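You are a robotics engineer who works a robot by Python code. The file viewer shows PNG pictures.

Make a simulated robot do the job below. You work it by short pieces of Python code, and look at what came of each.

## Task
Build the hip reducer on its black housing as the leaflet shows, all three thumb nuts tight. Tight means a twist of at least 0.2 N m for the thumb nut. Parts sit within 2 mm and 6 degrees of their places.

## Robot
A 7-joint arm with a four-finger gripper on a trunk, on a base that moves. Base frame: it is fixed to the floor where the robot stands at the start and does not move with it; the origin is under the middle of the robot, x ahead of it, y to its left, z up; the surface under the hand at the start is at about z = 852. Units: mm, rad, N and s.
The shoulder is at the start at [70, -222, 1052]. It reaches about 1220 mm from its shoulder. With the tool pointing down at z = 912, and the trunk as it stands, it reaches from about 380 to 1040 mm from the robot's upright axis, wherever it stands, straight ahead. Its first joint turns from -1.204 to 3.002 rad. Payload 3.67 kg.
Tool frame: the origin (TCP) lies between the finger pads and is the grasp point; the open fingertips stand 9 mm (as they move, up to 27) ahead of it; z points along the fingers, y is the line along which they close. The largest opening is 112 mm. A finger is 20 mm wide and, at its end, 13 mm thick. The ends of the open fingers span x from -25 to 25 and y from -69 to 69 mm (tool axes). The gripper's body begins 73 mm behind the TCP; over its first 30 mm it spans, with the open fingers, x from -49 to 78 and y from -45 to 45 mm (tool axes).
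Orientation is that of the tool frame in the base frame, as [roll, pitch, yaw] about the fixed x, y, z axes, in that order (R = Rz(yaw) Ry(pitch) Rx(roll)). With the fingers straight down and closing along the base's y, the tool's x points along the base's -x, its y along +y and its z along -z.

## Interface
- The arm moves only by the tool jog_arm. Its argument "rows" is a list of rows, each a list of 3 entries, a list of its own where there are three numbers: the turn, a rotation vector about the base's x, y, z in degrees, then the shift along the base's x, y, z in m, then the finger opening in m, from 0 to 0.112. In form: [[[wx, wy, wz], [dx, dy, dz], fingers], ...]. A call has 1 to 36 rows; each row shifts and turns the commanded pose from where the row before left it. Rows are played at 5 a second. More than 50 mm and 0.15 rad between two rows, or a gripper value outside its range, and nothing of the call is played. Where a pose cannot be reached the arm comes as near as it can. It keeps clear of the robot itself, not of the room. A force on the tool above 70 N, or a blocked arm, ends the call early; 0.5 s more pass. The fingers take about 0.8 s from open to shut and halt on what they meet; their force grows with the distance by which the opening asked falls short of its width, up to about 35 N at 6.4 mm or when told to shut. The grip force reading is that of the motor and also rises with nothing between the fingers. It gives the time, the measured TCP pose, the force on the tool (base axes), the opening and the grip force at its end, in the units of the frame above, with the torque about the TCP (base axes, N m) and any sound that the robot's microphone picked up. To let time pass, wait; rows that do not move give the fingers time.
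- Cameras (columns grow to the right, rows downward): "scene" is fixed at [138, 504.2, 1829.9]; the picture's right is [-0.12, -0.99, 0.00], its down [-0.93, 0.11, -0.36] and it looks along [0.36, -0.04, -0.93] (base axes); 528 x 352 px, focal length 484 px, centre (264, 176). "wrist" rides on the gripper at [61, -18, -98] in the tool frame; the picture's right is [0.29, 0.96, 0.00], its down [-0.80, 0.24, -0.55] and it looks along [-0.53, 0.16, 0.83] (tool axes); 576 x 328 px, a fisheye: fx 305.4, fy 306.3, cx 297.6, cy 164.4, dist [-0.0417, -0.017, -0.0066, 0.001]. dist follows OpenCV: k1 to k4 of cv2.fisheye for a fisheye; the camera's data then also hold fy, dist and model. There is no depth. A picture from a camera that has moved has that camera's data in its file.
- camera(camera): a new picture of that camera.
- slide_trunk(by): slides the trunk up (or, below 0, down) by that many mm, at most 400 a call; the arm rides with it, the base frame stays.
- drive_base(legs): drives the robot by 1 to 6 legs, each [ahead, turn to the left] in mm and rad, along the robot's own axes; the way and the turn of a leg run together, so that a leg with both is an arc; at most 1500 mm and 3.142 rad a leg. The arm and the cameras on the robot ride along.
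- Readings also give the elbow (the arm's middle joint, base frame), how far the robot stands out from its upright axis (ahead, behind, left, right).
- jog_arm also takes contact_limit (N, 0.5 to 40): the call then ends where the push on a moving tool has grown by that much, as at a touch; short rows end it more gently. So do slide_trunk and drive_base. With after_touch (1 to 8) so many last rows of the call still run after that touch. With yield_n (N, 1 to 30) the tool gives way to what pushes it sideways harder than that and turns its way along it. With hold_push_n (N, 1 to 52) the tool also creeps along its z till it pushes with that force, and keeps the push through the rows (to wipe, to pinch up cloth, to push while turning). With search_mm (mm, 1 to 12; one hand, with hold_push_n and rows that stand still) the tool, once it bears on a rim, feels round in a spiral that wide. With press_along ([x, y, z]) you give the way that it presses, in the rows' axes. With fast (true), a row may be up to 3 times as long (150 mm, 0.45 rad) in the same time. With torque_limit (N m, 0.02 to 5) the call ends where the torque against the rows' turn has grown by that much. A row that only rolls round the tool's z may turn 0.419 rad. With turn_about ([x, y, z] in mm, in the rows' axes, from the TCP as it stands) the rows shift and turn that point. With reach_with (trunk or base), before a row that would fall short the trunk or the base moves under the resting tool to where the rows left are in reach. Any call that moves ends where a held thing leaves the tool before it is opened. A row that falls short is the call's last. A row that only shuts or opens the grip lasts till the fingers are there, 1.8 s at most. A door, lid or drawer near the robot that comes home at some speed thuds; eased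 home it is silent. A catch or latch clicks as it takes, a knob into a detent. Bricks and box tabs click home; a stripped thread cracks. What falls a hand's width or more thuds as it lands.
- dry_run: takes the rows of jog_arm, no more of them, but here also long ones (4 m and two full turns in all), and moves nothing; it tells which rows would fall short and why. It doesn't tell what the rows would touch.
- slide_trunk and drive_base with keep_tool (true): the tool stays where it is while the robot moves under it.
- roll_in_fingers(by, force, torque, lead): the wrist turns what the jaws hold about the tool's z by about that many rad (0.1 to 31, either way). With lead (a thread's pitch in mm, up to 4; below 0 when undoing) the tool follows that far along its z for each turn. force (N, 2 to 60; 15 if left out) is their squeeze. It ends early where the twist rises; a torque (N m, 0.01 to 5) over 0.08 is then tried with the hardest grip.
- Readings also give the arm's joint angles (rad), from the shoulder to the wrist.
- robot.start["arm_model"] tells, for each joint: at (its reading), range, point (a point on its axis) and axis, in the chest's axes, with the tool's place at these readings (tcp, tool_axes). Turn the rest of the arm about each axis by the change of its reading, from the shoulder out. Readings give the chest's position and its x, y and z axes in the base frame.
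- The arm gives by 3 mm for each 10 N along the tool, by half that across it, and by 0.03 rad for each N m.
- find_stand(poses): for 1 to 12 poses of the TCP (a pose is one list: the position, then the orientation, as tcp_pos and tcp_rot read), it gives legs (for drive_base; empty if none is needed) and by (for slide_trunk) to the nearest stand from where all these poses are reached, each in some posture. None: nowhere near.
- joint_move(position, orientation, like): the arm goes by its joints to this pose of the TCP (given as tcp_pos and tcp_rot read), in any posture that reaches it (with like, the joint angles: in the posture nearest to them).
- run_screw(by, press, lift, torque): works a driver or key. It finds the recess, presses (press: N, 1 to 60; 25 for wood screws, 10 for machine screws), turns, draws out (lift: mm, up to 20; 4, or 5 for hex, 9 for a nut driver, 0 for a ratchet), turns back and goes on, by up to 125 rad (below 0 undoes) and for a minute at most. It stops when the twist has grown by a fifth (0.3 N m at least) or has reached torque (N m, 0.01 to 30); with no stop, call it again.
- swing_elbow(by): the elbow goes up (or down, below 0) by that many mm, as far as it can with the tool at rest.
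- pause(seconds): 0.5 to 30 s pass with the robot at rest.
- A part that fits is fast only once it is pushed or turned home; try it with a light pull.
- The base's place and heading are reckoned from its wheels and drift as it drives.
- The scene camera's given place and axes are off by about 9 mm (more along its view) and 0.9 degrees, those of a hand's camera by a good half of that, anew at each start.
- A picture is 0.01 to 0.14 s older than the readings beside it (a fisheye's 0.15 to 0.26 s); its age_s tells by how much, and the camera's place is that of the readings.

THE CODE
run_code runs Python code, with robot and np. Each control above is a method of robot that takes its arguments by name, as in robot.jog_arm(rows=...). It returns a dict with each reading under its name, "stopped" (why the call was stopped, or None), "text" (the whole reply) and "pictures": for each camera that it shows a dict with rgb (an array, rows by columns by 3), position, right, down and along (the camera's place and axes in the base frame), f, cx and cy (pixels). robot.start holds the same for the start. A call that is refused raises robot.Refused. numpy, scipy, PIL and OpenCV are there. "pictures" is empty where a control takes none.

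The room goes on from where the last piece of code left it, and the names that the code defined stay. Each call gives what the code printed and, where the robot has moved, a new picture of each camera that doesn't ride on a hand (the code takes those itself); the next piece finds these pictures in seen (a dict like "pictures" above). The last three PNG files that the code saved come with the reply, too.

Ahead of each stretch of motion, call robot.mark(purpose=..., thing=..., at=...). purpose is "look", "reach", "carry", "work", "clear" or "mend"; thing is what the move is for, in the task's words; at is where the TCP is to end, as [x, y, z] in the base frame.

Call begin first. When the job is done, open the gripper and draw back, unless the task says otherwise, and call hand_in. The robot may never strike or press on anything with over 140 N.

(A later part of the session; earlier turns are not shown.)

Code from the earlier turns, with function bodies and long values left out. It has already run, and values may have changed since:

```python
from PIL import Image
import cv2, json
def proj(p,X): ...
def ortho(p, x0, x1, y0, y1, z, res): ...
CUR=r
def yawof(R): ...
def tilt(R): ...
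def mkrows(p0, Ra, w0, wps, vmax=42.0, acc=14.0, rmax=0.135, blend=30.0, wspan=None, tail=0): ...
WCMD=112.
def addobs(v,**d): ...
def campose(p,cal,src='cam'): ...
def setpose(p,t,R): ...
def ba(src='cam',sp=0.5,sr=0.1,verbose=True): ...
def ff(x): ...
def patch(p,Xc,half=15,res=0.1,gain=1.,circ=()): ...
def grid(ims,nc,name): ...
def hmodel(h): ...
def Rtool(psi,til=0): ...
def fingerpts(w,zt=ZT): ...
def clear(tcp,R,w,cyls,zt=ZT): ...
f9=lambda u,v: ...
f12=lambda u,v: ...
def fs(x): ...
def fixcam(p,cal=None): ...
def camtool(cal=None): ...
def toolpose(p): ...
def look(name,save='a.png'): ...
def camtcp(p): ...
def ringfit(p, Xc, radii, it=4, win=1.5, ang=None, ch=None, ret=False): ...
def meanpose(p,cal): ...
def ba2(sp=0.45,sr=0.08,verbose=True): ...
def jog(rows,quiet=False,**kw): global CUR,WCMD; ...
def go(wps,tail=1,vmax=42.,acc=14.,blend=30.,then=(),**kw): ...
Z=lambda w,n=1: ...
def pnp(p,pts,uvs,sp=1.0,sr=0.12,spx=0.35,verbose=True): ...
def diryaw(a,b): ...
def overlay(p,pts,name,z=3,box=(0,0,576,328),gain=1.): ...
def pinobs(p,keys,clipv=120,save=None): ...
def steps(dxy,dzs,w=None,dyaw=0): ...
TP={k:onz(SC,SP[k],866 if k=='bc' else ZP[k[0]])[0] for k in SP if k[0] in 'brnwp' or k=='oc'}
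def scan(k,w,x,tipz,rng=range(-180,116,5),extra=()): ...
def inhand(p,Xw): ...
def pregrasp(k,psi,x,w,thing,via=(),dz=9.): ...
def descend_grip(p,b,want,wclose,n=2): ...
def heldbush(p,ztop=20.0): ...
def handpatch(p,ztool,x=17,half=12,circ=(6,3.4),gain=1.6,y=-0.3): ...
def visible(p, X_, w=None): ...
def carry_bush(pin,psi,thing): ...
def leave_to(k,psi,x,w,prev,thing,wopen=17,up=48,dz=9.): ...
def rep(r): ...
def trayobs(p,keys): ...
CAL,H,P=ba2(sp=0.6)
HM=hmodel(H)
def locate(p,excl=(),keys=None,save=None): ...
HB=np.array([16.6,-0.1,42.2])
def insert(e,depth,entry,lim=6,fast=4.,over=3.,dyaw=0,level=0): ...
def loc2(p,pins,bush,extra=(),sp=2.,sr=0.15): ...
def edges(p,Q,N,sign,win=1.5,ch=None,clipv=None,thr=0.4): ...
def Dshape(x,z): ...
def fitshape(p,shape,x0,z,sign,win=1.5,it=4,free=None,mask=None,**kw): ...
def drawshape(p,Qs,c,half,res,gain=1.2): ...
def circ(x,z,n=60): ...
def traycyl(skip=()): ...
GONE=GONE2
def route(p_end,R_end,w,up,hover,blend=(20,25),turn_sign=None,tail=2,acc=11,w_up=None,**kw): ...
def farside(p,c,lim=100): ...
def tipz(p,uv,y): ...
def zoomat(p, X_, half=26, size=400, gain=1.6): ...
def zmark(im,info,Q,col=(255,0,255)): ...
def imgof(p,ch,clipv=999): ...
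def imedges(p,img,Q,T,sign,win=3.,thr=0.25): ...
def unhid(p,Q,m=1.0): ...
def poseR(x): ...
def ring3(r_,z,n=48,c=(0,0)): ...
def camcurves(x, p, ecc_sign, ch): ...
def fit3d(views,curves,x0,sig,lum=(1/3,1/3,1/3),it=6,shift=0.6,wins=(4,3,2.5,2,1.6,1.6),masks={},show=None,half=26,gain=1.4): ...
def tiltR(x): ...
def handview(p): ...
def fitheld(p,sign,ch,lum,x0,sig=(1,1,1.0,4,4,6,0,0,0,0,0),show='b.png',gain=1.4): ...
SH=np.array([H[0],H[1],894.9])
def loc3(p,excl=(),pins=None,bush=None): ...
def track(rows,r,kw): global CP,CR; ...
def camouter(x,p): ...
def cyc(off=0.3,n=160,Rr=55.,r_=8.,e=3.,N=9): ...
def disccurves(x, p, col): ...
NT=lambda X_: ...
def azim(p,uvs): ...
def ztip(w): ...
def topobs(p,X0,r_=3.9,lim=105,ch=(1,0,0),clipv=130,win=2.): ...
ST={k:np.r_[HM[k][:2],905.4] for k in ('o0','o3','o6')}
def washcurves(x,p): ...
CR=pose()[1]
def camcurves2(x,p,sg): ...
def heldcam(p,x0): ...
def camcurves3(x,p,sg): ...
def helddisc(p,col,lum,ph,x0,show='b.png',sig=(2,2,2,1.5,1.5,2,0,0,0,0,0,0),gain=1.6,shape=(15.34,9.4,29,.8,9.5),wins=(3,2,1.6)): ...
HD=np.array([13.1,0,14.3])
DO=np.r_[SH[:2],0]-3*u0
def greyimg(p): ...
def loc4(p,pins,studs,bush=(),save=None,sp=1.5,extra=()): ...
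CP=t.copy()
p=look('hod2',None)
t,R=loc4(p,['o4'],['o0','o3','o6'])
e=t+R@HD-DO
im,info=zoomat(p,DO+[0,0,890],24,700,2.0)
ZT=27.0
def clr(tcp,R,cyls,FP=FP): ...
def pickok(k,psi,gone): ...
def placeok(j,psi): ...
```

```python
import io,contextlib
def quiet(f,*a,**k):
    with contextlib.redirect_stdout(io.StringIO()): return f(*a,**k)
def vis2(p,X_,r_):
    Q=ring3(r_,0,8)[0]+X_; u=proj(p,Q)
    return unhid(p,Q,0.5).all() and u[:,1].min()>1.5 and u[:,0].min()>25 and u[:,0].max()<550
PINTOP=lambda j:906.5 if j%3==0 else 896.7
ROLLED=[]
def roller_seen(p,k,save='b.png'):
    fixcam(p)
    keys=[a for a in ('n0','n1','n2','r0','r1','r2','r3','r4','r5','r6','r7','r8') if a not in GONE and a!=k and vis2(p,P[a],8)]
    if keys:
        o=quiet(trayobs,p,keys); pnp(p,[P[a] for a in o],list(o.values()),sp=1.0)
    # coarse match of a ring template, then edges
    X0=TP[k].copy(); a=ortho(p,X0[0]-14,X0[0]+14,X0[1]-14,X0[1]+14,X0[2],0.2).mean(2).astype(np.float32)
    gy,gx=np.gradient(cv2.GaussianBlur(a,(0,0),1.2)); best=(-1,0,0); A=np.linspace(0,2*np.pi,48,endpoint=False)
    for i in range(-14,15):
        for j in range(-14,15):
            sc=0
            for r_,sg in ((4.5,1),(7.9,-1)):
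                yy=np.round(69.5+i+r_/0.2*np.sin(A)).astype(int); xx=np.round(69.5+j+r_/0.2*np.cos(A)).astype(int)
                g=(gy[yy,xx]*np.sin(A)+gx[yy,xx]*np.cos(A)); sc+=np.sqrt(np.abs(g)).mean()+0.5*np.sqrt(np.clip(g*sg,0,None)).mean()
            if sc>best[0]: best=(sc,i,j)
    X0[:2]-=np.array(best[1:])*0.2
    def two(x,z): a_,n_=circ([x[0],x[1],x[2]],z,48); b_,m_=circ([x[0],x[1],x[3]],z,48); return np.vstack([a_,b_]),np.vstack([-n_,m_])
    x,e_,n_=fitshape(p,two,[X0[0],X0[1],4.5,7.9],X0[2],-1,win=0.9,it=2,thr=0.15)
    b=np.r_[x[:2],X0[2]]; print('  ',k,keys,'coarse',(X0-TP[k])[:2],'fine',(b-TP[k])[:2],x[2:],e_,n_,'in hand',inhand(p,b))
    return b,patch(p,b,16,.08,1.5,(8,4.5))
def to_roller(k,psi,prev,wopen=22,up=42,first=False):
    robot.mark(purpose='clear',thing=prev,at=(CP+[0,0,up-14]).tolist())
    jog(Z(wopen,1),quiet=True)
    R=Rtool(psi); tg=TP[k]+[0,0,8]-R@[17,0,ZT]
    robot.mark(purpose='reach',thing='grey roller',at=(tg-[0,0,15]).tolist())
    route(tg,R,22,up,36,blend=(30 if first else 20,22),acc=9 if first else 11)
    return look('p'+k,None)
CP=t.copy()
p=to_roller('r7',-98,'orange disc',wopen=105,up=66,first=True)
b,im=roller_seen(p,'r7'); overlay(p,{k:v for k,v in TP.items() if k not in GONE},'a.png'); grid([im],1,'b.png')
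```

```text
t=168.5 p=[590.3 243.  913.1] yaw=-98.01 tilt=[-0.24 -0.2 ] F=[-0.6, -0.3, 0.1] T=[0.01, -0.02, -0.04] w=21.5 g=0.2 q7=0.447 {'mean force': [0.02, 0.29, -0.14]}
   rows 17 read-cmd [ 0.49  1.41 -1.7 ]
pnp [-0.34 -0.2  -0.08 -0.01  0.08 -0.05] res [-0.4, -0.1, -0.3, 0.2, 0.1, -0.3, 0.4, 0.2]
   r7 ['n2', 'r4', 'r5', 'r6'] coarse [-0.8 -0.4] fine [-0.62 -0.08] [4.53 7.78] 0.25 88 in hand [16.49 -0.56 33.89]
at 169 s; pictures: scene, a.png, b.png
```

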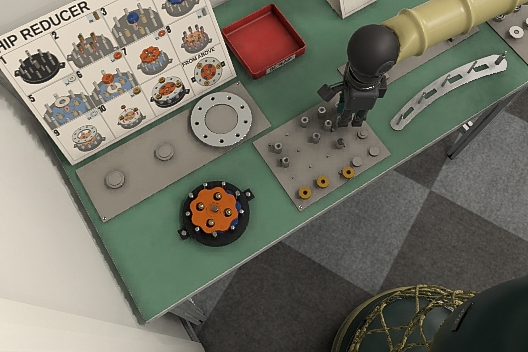

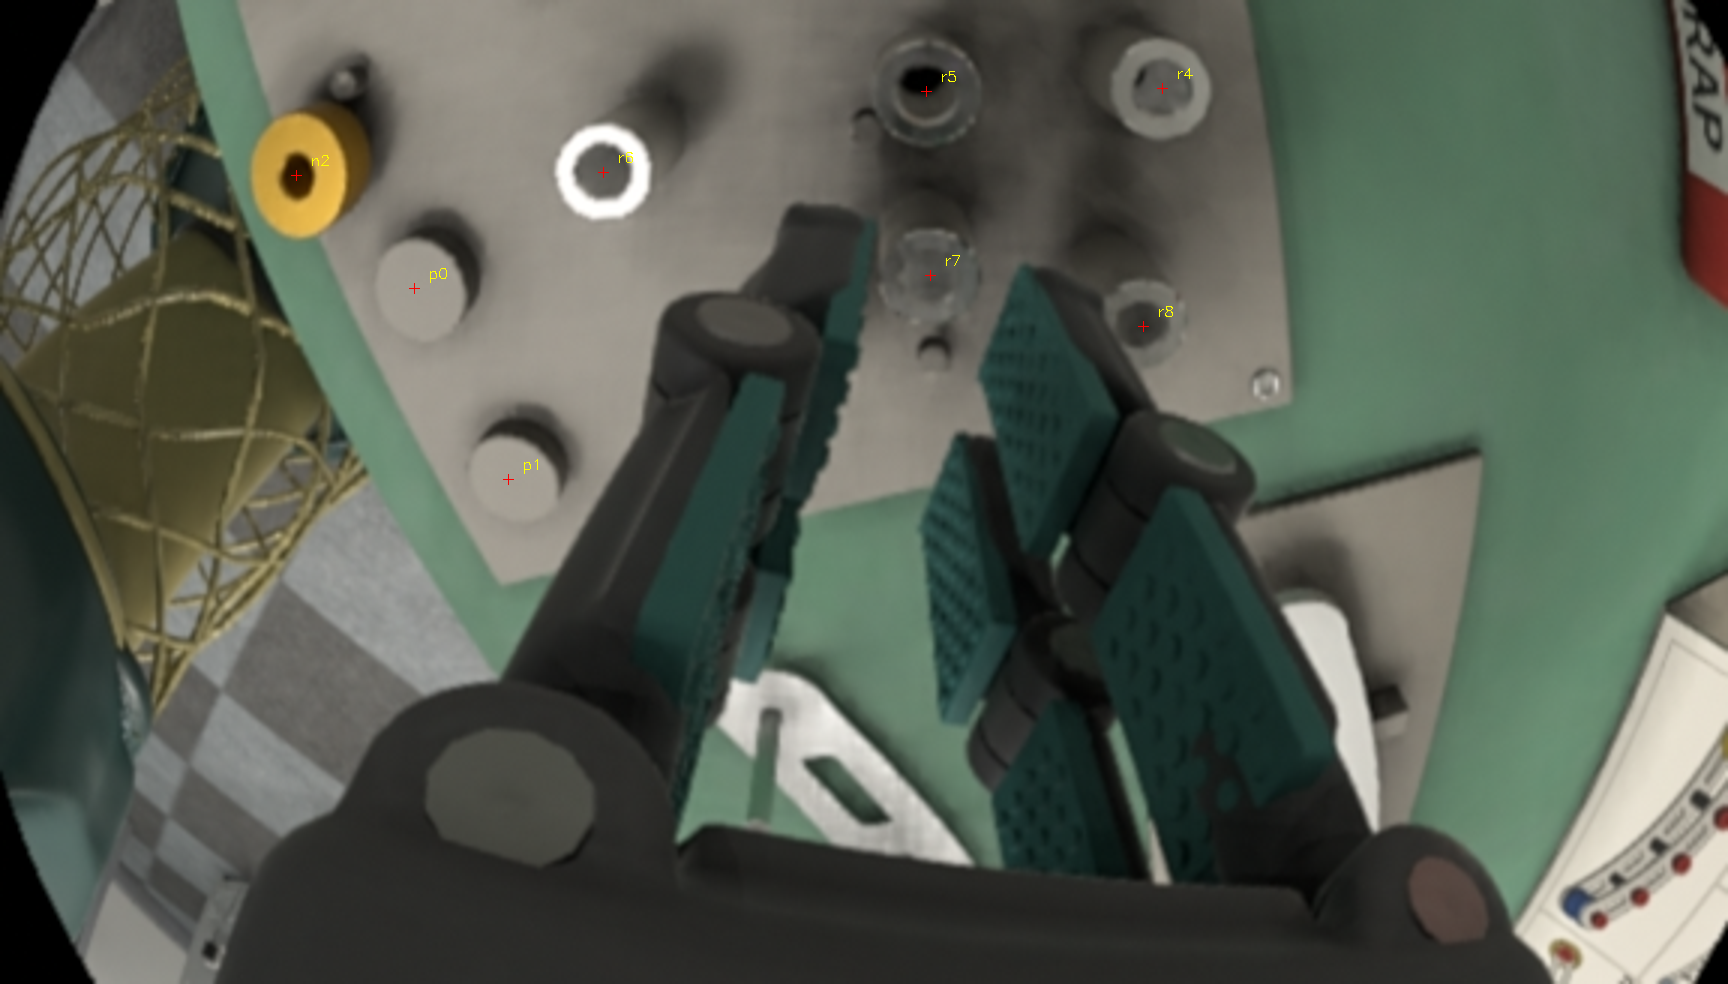

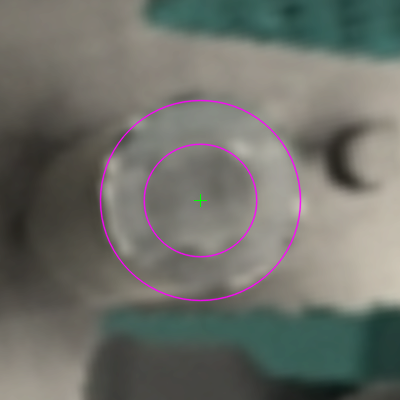

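```python
def grip_roller(p,k,b):
    global CP
    t,R=toolpose(p); CP=0.5*(CP+t); d=R@(inhand(p,b)-[17,-0.1,19.8])
    go([(CP+d,CR,None)],acc=5,tail=1,then=Z(11.5,2))
    q=look('g'+k,None); GONE.append(k)
    keys=[a for a in ('n0','n1','n2','r0','r1','r2','r3','r4','r5','r6','r7','r8') if a not in GONE and vis2(q,P[a],8)]
    if keys:
        o=quiet(trayobs,q,keys); pnp(q,[P[a] for a in o],list(o.values()),sp=1.0)
    hb=inhand(q,b); print('   by tray',hb,keys)
    return q,hb
def held_roller(q,hb):
    hv=handview(q); z=hb[2]
    def two(x,z_): a_,n_=circ([x[0],x[1],x[2]],z_,72); b_,m_=circ([x[0],x[1],x[3]],z_,72); return np.vstack([a_,b_]),np.vstack([-n_,m_])
    x,e_,n_=fitshape(hv,two,[-hb[0],0,4.5,7.85],-z,0,win=1.0,it=3,thr=0.15,free=[0],mask=lambda Q:unhid(hv,Q,0.8)&(np.abs(Q[:,1])<6.5))
    print('   by ring x',round(-x[0],2),e_,n_)
    return -x[0],[handpatch(q,zz,x=-x[0],y=0,half=14,circ=c,gain=1.5) for zz,c in ((z,(8,4.5)),(z+25.5,(8,)))]
q,hb=grip_roller(p,'r7',b); xr,ims=held_roller(q,hb); grid(ims,2,'b.png')
```

```text
t=170.2 p=[589.6 241.7 901.9] yaw=-97.90 tilt=[-0.24 -0.2 ] F=[-1.1, 0.6, 1.0] T=[0.01, 0.05, 0.01] w=15.8 g=16.5 q7=0.452 {'mean force': [0.17, 0.0, 0.1]}
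   rows 7 read-cmd [0.28 0.26 1.83]
pnp [-0.68  0.38 -1.14  0.02  0.06 -0.05] res [-0.4, -0.2, -0.1, -0.2, -0.1, 0.5, 0.5, -0.0]
   by tray [16.89  0.85 20.47] ['n2', 'r4', 'r5', 'r6']
   by ring x 16.77 0.32 97
at 170 s; pictures: scene, b.png
```

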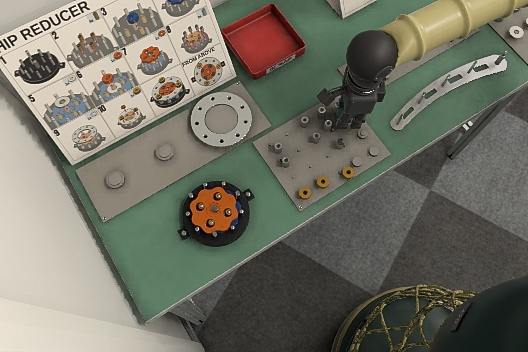

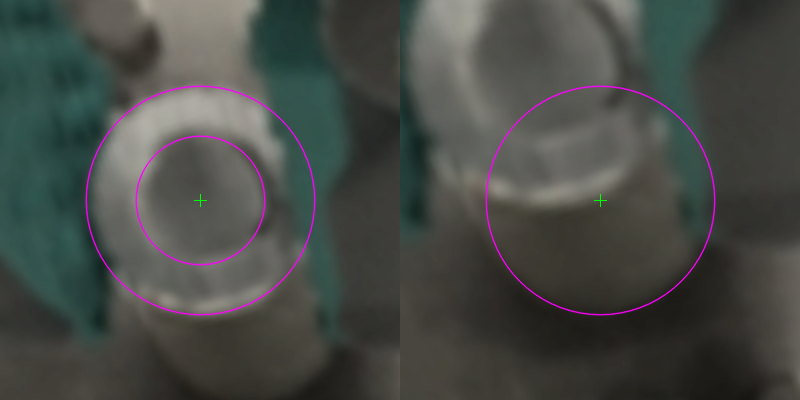

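```python
def lochouse(p,j,save=None):
    fixcam(p)
    for it in range(2):
        g=greyimg(p)
        keys=[k for k in HM if k not in('o0','o3','o6','o%d'%j) and not(k[0]=='o' and int(k[1]) in ROLLED) and vis2(p,HM[k],4.5)]
        oo=quiet(pinobs,g,keys); pts=[HM[k] for k in oo]; uv=list(oo.values())
        st=[k for k in ST if k!='o%d'%j and int(k[1]) not in ROLLED and vis2(p,ST[k],5)]
        for k in st: pts.append(ST[k]); uv.append(topobs(g,ST[k])[0])
        fixcam(p); pnp(p,pts,uv,sp=1.3,sr=.12,verbose=it==1)
    print('   used',keys,st)
    if save: overlay(p,HM,save)
    return toolpose(p)
def carry_roller(j,psi,xr,z):
    global HB,CP
    HB=np.array([xr,-0.25,z+25.5]); R=Rtool(psi); pin=np.r_[HM['o%d'%j][:2],PINTOP(j)]; tg=pin+[0,0,5]-R@HB
    robot.mark(purpose='carry',thing='grey roller',at=[tg[0],tg[1],916.8])
    go([(CP+[0,0,70],CR,None),(np.r_[tg[:2],max(tg[2]+20,972)],R,None),(tg,R,None)],acc=11,blend=[38,14],tail=2)
    p=look('h%d_'%j,None); t,R=lochouse(p,j,'a.png'); e=t+R@HB-pin; print('   e',e,'t-CP',t-CP,'tilt',tilt(R)); CP=t.copy()
    return p,e
p,e=carry_roller(8,-102,(xr+hb[0])/2,hb[2])
grid([handpatch(p,zz,x=HB[0],y=HB[1],half=14,circ=c,gain=1.5) for zz,c in ((hb[2],(8,4.5)),(HB[2],(8,)))],2,'b.png')
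```

```text
t=173.6 p=[407.  485.8 950.2] yaw=-102.14 tilt=[0.   0.18] F=[0.2, -0.3, 0.0] T=[0.02, 0.02, -0.02] w=15.8 g=16.9 q7=0.834 {'mean force': [-0.13, -0.03, -0.59]}
   rows 15 read-cmd [-1.2   0.21  2.53]
pnp [ 0.89 -1.2  -0.2  -0.03 -0.    0.02] res [-0.2, 0.0, 0.0, -0.1, -0.2, -0.4, 0.1, 0.1, 0.2, 0.2]
   used ['o1', 'o7', 'i0', 'i3'] ['o0']
   e [-0.19 -0.74  6.54] t-CP [ 0.   -0.86  1.13] tilt [-0.03  0.11]
at 174 s; pictures: scene, a.png, b.png
```

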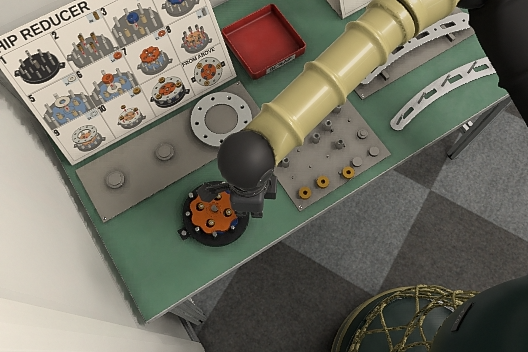

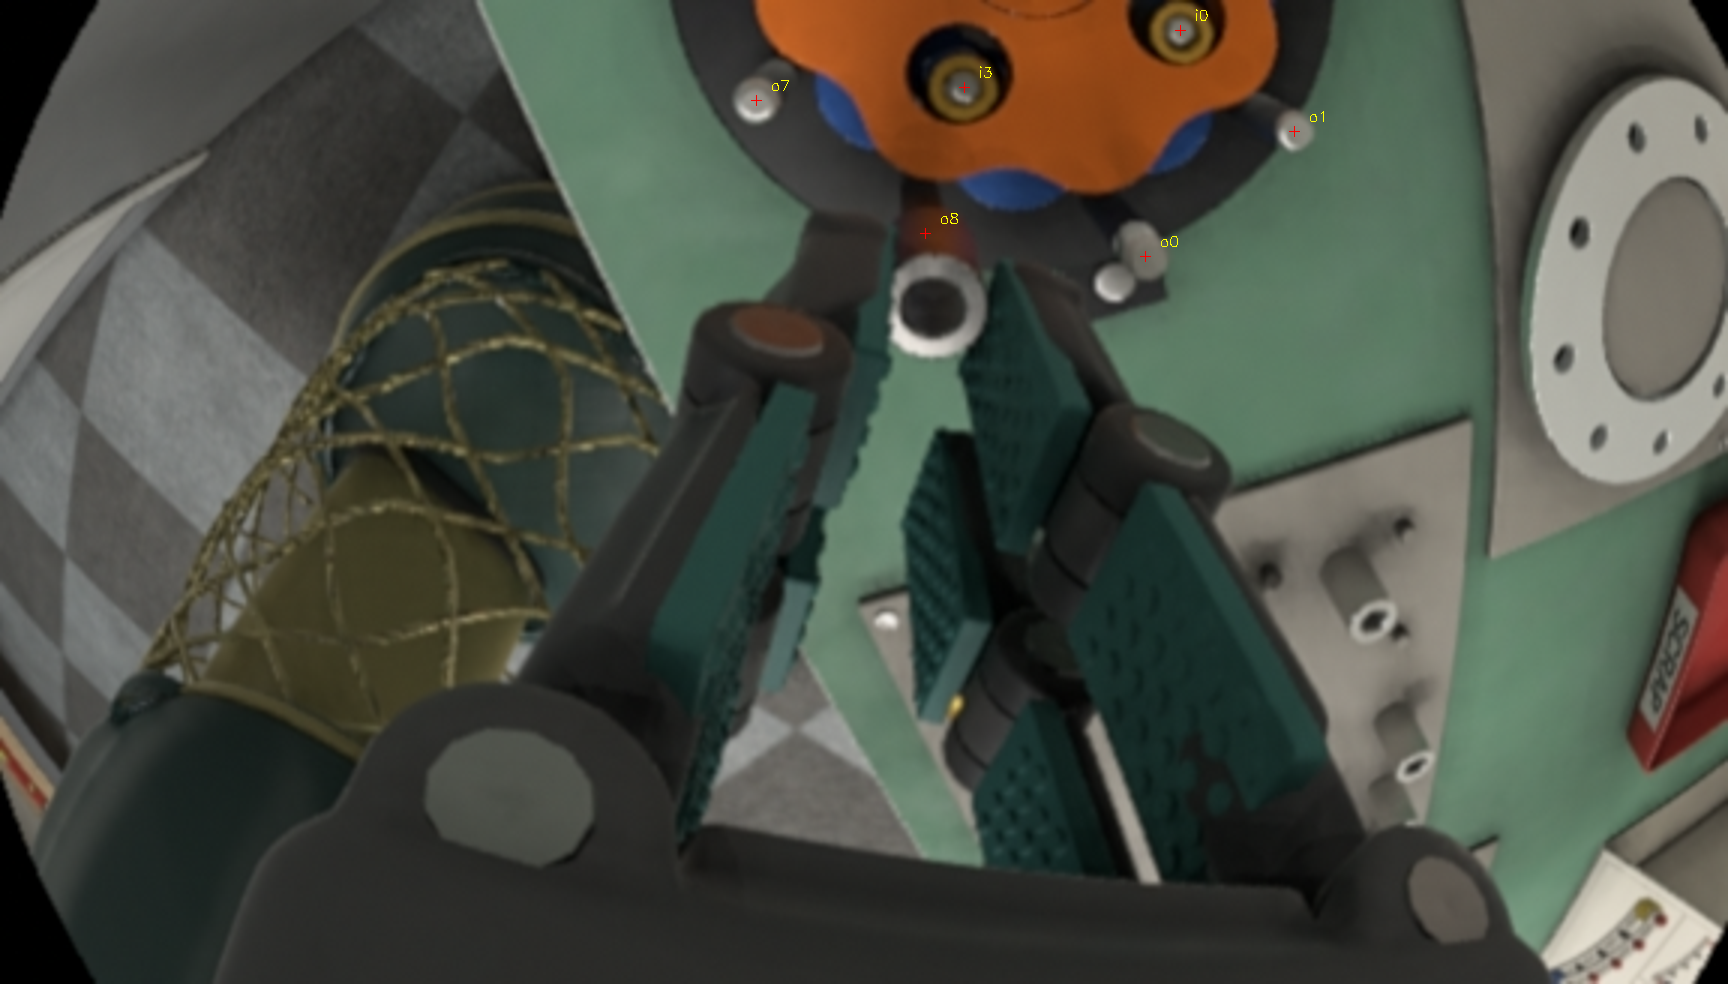

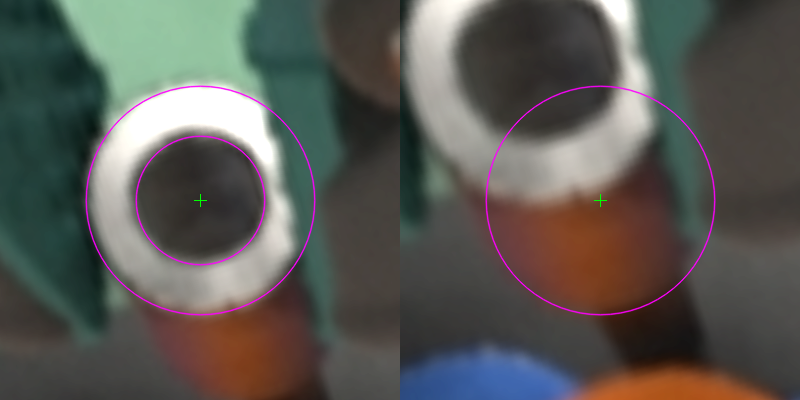

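```python
def slide_roller(j,e,gain=0.8,lim=8):
    z0=CP[2]; depth=z0-917.0; dz=[1.5]; s_=1.5
    while s_<depth-0.01:
        zb=z0-s_-HB[2]
        st_=2.0 if zb>PINTOP(j)-3.5 else (2.5 if 884<zb<892 else 4.0)
        st_=min(st_,depth-s_); dz.append(st_); s_+=st_
    r=jog(steps(-np.array(e[:2])*gain,dz)+Z(WCMD,1),contact_limit=lim)
    print('   travel',round(z0-r['tcp_pos'][2],1),'of',round(depth,1))
    return r['tcp_pos'][2]<921.0
ok=slide_roller(8,e)
p=look('h8b',None); t,R=lochouse(p,8,'a.png'); print(t,t+R@HB-HM['o8'])
```

```text
t=176.6 p=[408.3 485.6 916.7] yaw=-102.08 tilt=[-0.29  0.18] F=[-3.3, 1.8, 1.5] T=[0.09, 0.12, 0.06] w=15.8 g=16.3 q7=0.845 
   rows 14 read-cmd [ 0.13  0.25 -0.3 ]
   travel 32.5 of 32.2
pnp [ 0.23 -0.54  1.15 -0.03  0.02  0.05] res [-0.2, -0.1, 0.3, -0.1, -0.2, -0.5, -0.3, 0.1, 0.5, 1.0]
   used ['o1', 'o7', 'i0', 'i3'] ['o0']
[408.17 485.51 917.91] [ -0.31   0.01 -23.78]
at 177 s; pictures: scene, a.png
```

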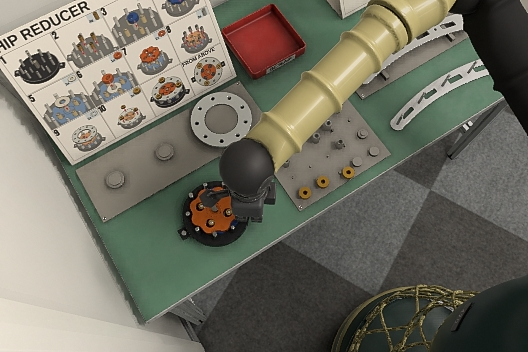

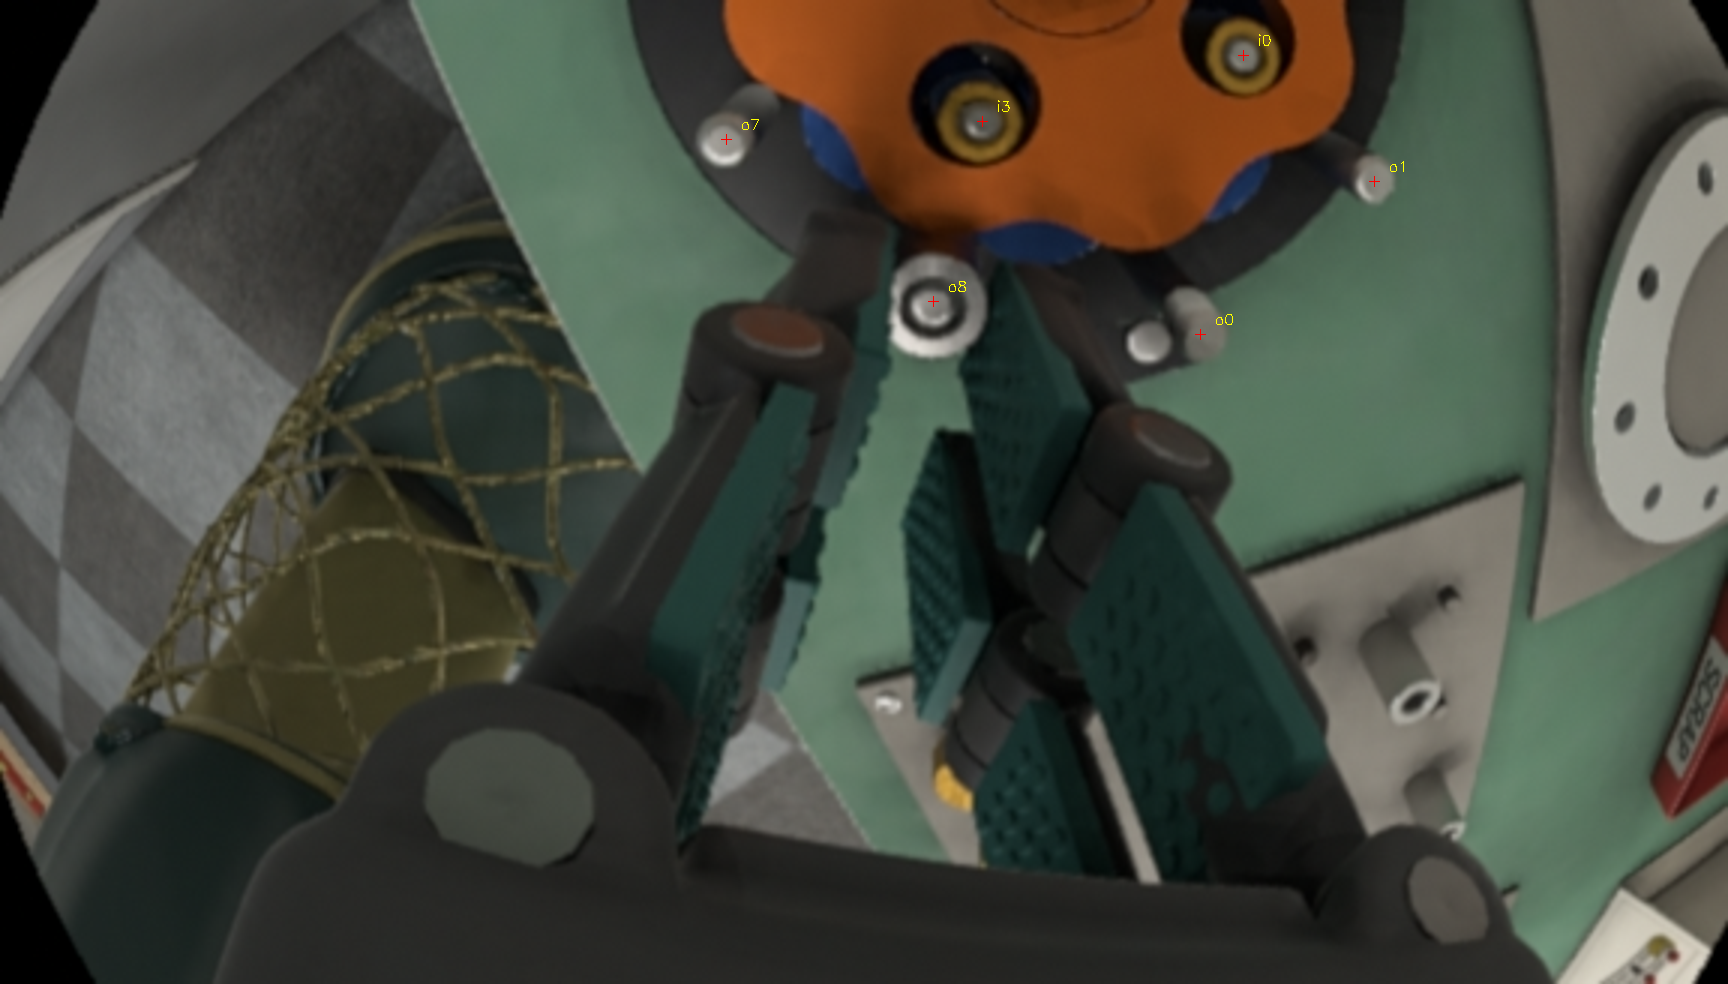

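```python
def roller_height(p,j):
    c=HM['o%d'%j][:2]; zs=np.arange(884,900,0.25); img=p['rgb'].min(2).astype(np.float32); A=np.linspace(0,2*np.pi,72,endpoint=False); N=np.stack([np.cos(A),np.sin(A),0*A],1); sc=[]
    for z in zs:
        Q=np.r_[c,z]+7.8*N; ok=unhid(p,Q,0.5); v=[]
        for d in (-0.6,0.6):
            u=proj(p,Q+d*N).astype(np.float32)[None]; v.append(cv2.remap(img,u[...,0],u[...,1],cv2.INTER_CUBIC)[0])
        sc.append(np.sqrt(np.abs(v[0]-v[1]))[ok].mean())
    z=zs[int(np.argmax(sc))]; return z,patch(p,np.r_[c,z],16,.08,1.3,(7.9,))
def release_roller(j):
    robot.mark(purpose='clear',thing='grey roller',at=(CP+[0,0,28]).tolist())
    jog(Z(22,2),quiet=True)
    p=look('rel%d'%j,None); t,R=quiet(lochouse,p,j); z,im=roller_height(p,j); print('   roller top',z); ROLLED.append(j)
    return z,im
def to_roller(k,psi,up=42):
    R=Rtool(psi); tg=TP[k]+[0,0,8]-R@[17,0,ZT]
    robot.mark(purpose='reach',thing='grey roller',at=(tg-[0,0,15]).tolist())
    route(tg,R,22,up,36,blend=(20,22),acc=11)
    return look('p'+k,None)
z,im0=release_roller(8); ims=[im0]
if z<892.5:
    p=to_roller('r6',-135); b,im=roller_seen(p,'r6'); ims.append(im); overlay(p,{k:v for k,v in TP.items() if k not in GONE},'a.png')
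grid(ims,2,'b.png')
```

```text
roller top 890.5
t=180.3 p=[526.9 257.2 916.4] yaw=-135.08 tilt=[-0.06 -0.19] F=[0.4, 0.2, -0.5] T=[0.03, -0.02, -0.02] w=22.1 g=0.0 q7=1.232 {'mean force': [-0.28, 0.09, -0.33]}
   rows 14 read-cmd [-0.82 -0.17  1.6 ]
pnp [-0.22  0.42 -0.69  0.01 -0.   -0.06] res [0.1, -0.2, -0.1, 0.1, -0.1, 0.0]
   r6 ['n0', 'n1', 'r8'] coarse [-0.4  0.2] fine [-0.28  0.3 ] [4.78 7.74] 0.07 96 in hand [18.09 -0.14 35.25]
at 180 s; pictures: scene, a.png, b.png
```

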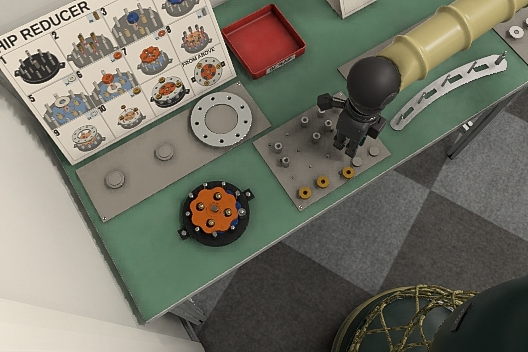

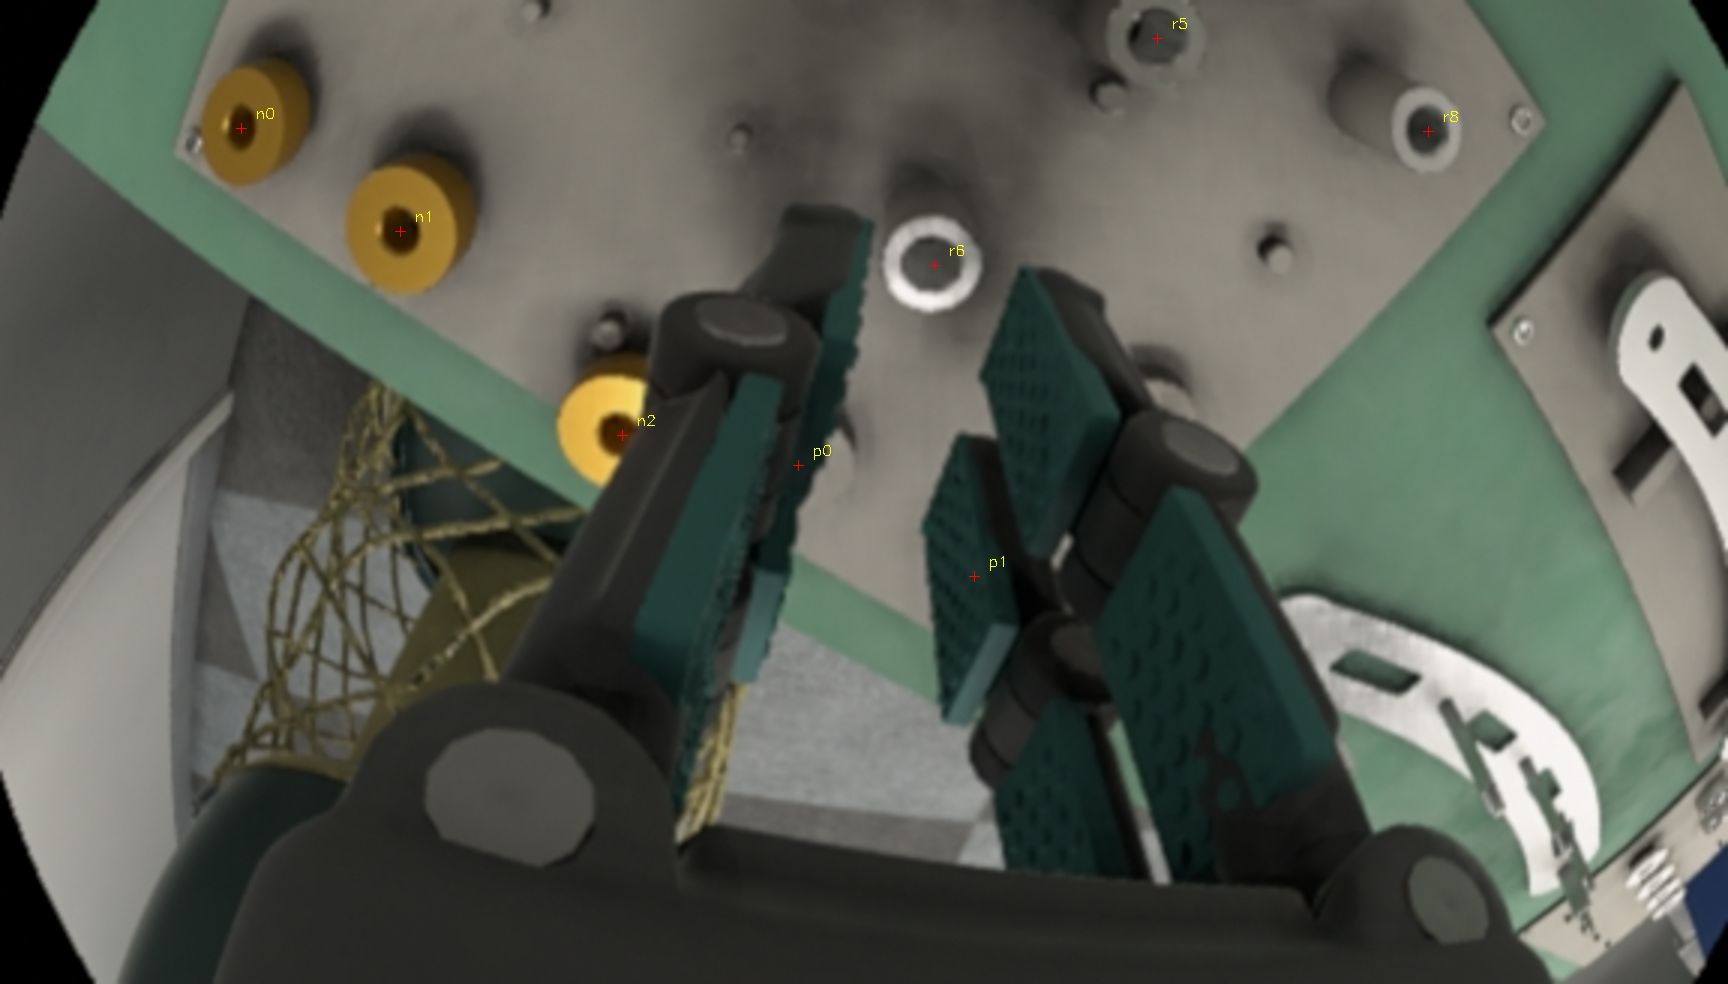

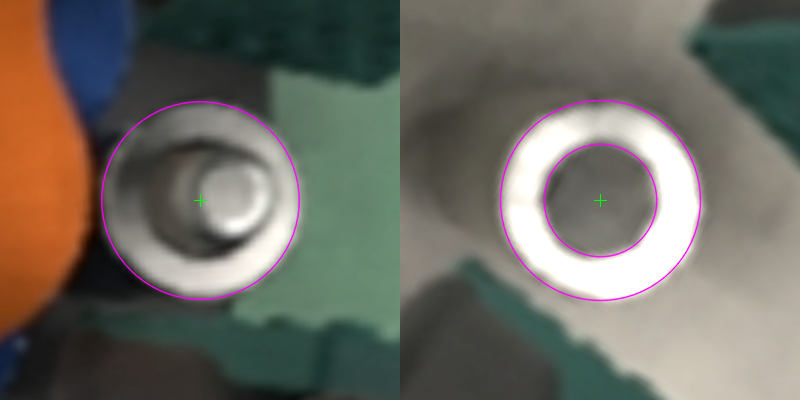

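```python
def fetch(p,k,b,j,psi):
    q,hb=grip_roller(p,k,b); xr,ims=held_roller(q,hb)
    if not 15<CUR['width']<16.6 or abs(xr-hb[0])>1.2: grid(ims,2,'b.png'); print('CHECK'); return None,None
    p,e=carry_roller(j,psi,(xr+hb[0])/2,hb[2])
    xr2,ims2=held_roller(p,np.r_[HB[0],0,hb[2]]); grid(ims+ims2,4,'b.png')
    return p,e
p,e=fetch(p,'r6',b,7,-142)
```

```text
t=182.2 p=[527.7 258.7 898.3] yaw=-135.08 tilt=[-0.11 -0.14] F=[-1.1, 0.6, 0.0] T=[-0.02, 0.02, -0.02] w=16.1 g=19.8 q7=1.239 {'mean force': [0.09, 0.03, 0.44]}
   rows 7 read-cmd [-0.22  0.81 -1.32]
pnp [-0.22  0.23 -0.77  0.04  0.06 -0.14] res [0.1, -0.2, -0.4, -0.0, 0.3, 0.7, -0.3, -0.4]
   by tray [16.33  1.01 17.66] ['n0', 'n1', 'r5', 'r8']
   by ring x 16.12 0.23 97
t=185.3 p=[368.6 515.1 941.5] yaw=-142.01 tilt=[-0.23  0.01] F=[0.2, -0.7, -0.3] T=[-0.02, 0.04, 0.03] w=16.1 g=20.2 q7=1.562 {'mean force': [0.13, -0.08, -0.35]}
   rows 15 read-cmd [ 0.16  1.07 -3.36]
pnp [ 0.18 -0.11  0.49  0.03 -0.01  0.09] res [-0.3, -0.8, 0.2, 0.0, 0.1, 0.5]
   used ['i3'] ['o0', 'o6']
   e [-0.34  0.85  1.86] t-CP [-0.17  0.62 -2.6 ] tilt [-0.23  0.06]
   by ring x 16.35 0.37 97
at 185 s; pictures: scene, a.png, b.png
```

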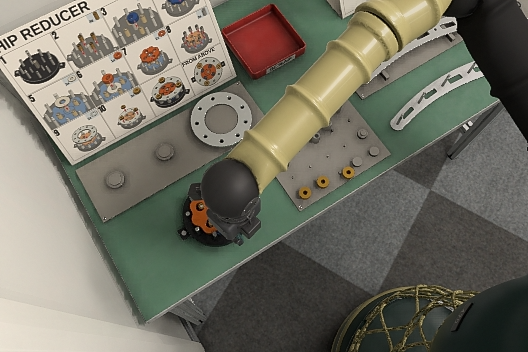

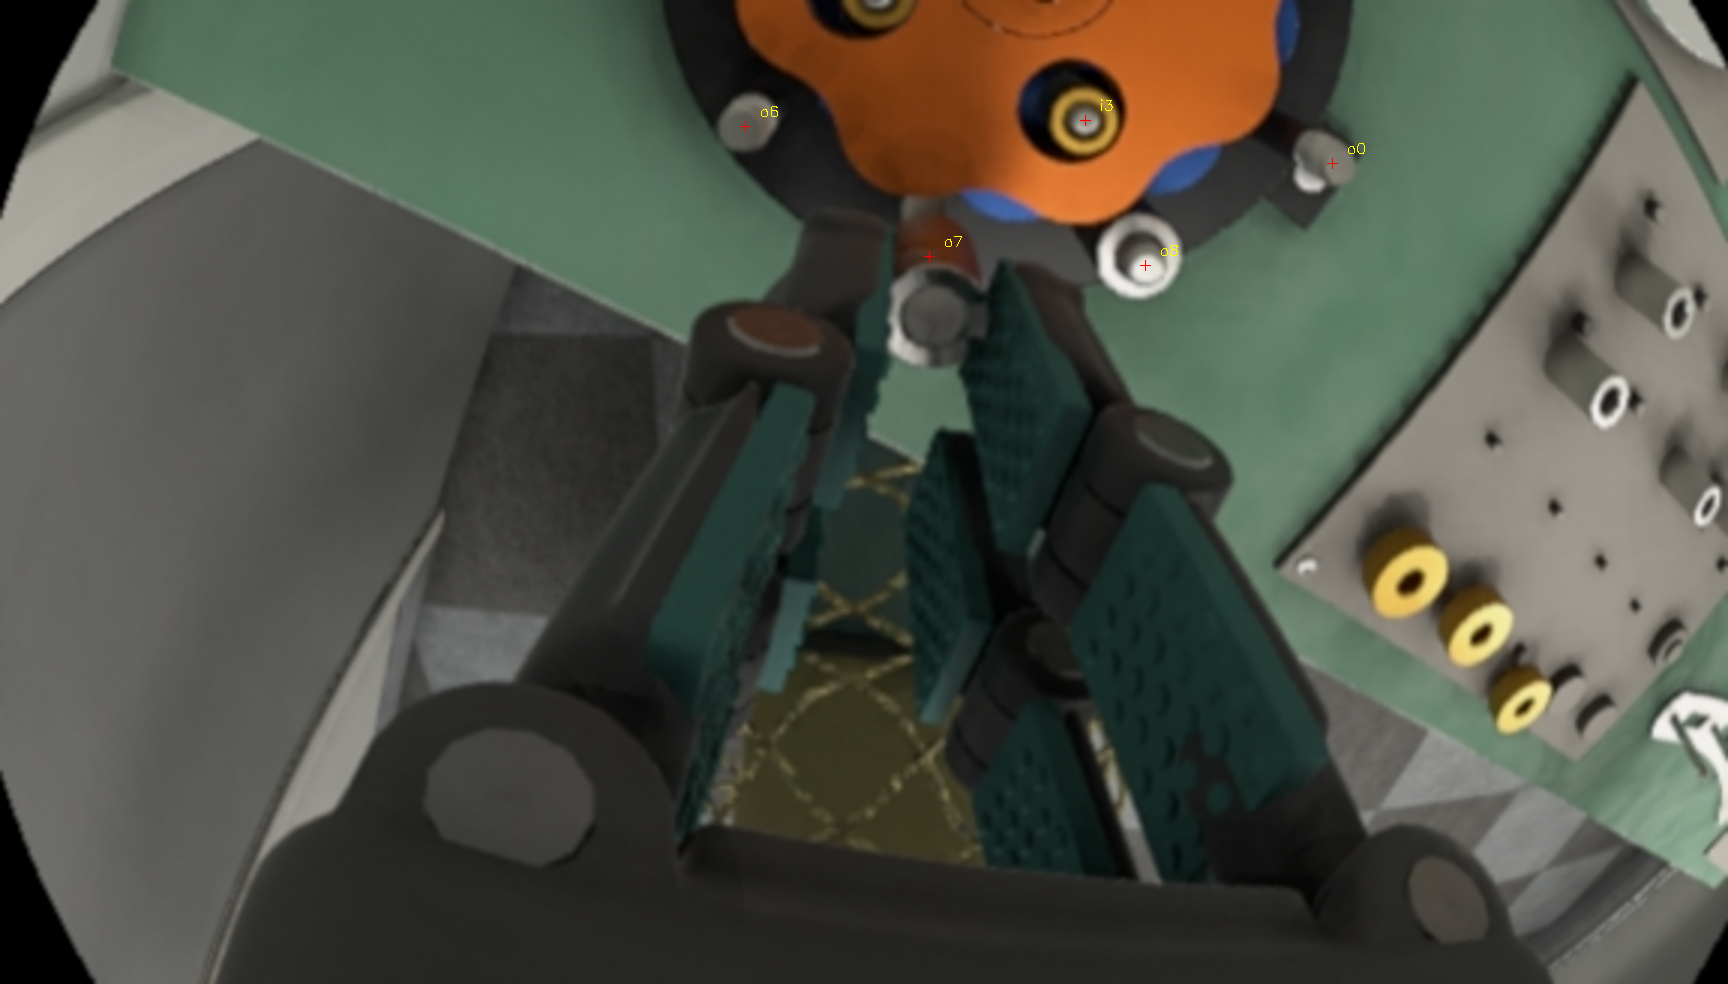

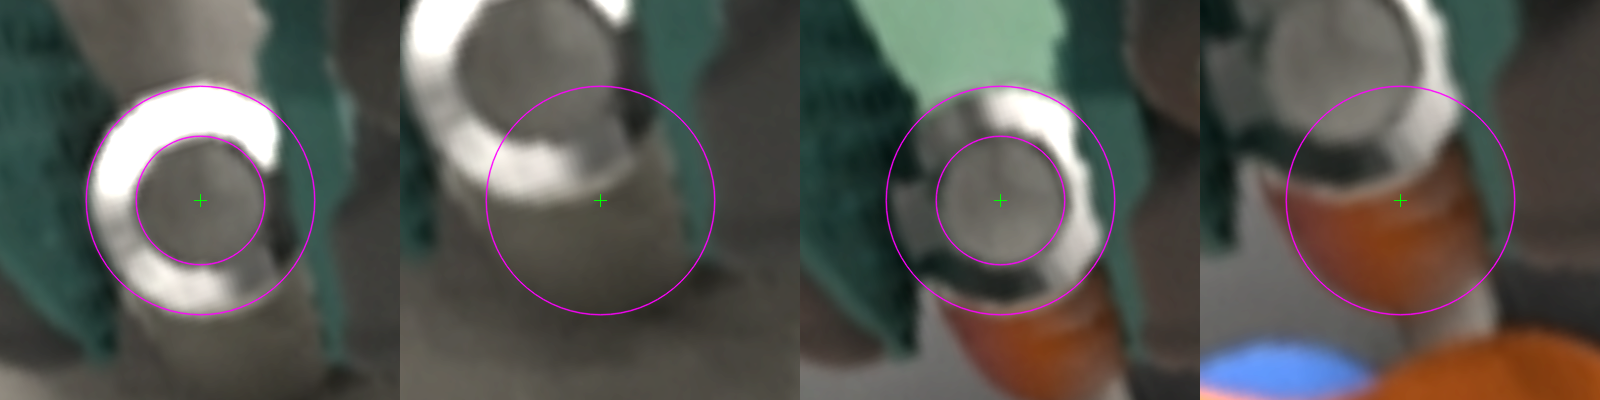

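View /tmp/a.png

```text
The path /tmp/a.png does not exist. Please provide a valid path.
```

```python
import inspect
import os; print(os.getcwd())
overlay(p,HM,'a.png')
```

```text
/workdir/runs/start0
at 185 s; pictures: a.png
```

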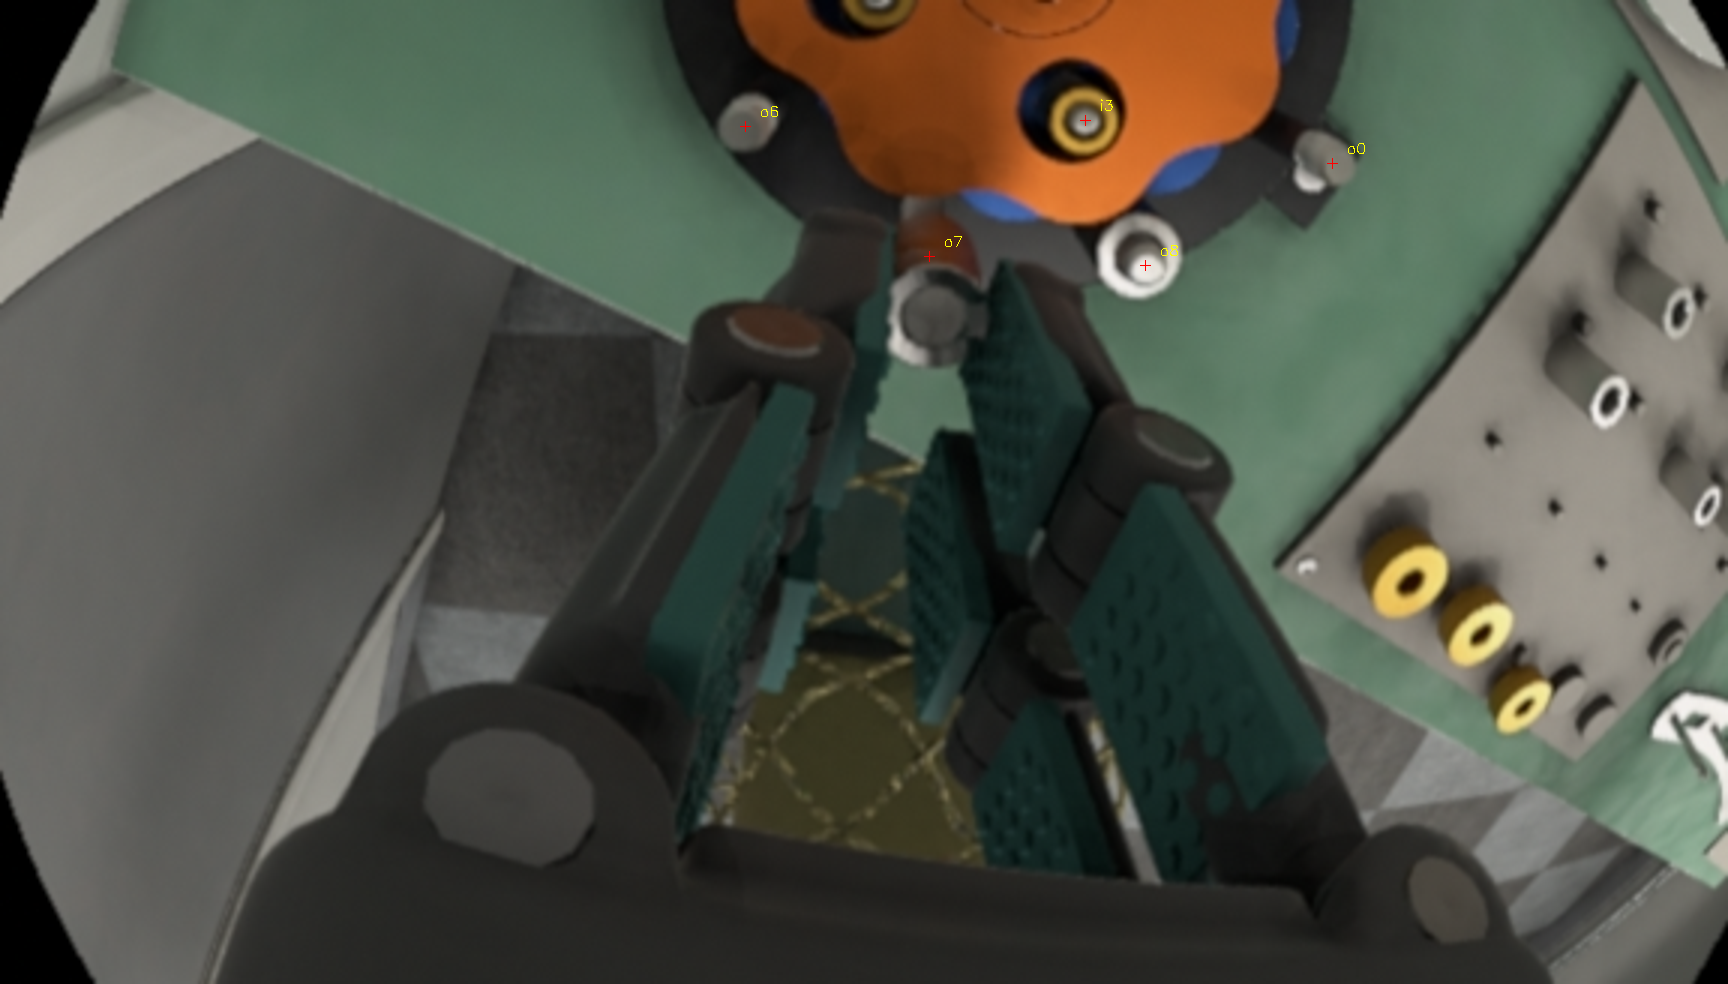

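```python
def slide_roller(j,e,gain=0.8,lim=8):
    z0=CP[2]; depth=z0-917.0; s_=float(np.clip(e[2]-1.8,0.2,2.0)); dz=[s_]
    while s_<depth-0.01:
        zb=z0-s_-HB[2]
        st_=2.0 if zb>PINTOP(j)-3.5 else (2.5 if 884<zb<892 else 4.0)
        st_=min(st_,depth-s_); dz.append(st_); s_+=st_
    r=jog(steps(-np.array(e[:2])*gain,dz)+Z(WCMD,1),contact_limit=lim)
    print('   travel',round(z0-r['tcp_pos'][2],1),'of',round(depth,1))
    return r['tcp_pos'][2]<921.0
robot.mark(purpose='carry',thing='grey roller',at=[368.6,514.3,917])
ok=slide_roller(7,e); print(ok)
q=look('h7b')
```

```text
t=187.7 p=[366.9 513.8 918.8] yaw=-141.90 tilt=[-0.21  0.17] F=[-0.4, 2.5, 0.8] T=[0.08, 0.05, 0.03] w=16.1 g=20.4 q7=1.573 
   rows 11 read-cmd [-1.66 -0.33  1.8 ]
   travel 23.0 of 24.8
True
at 188 s; pictures: scene, a.png
```

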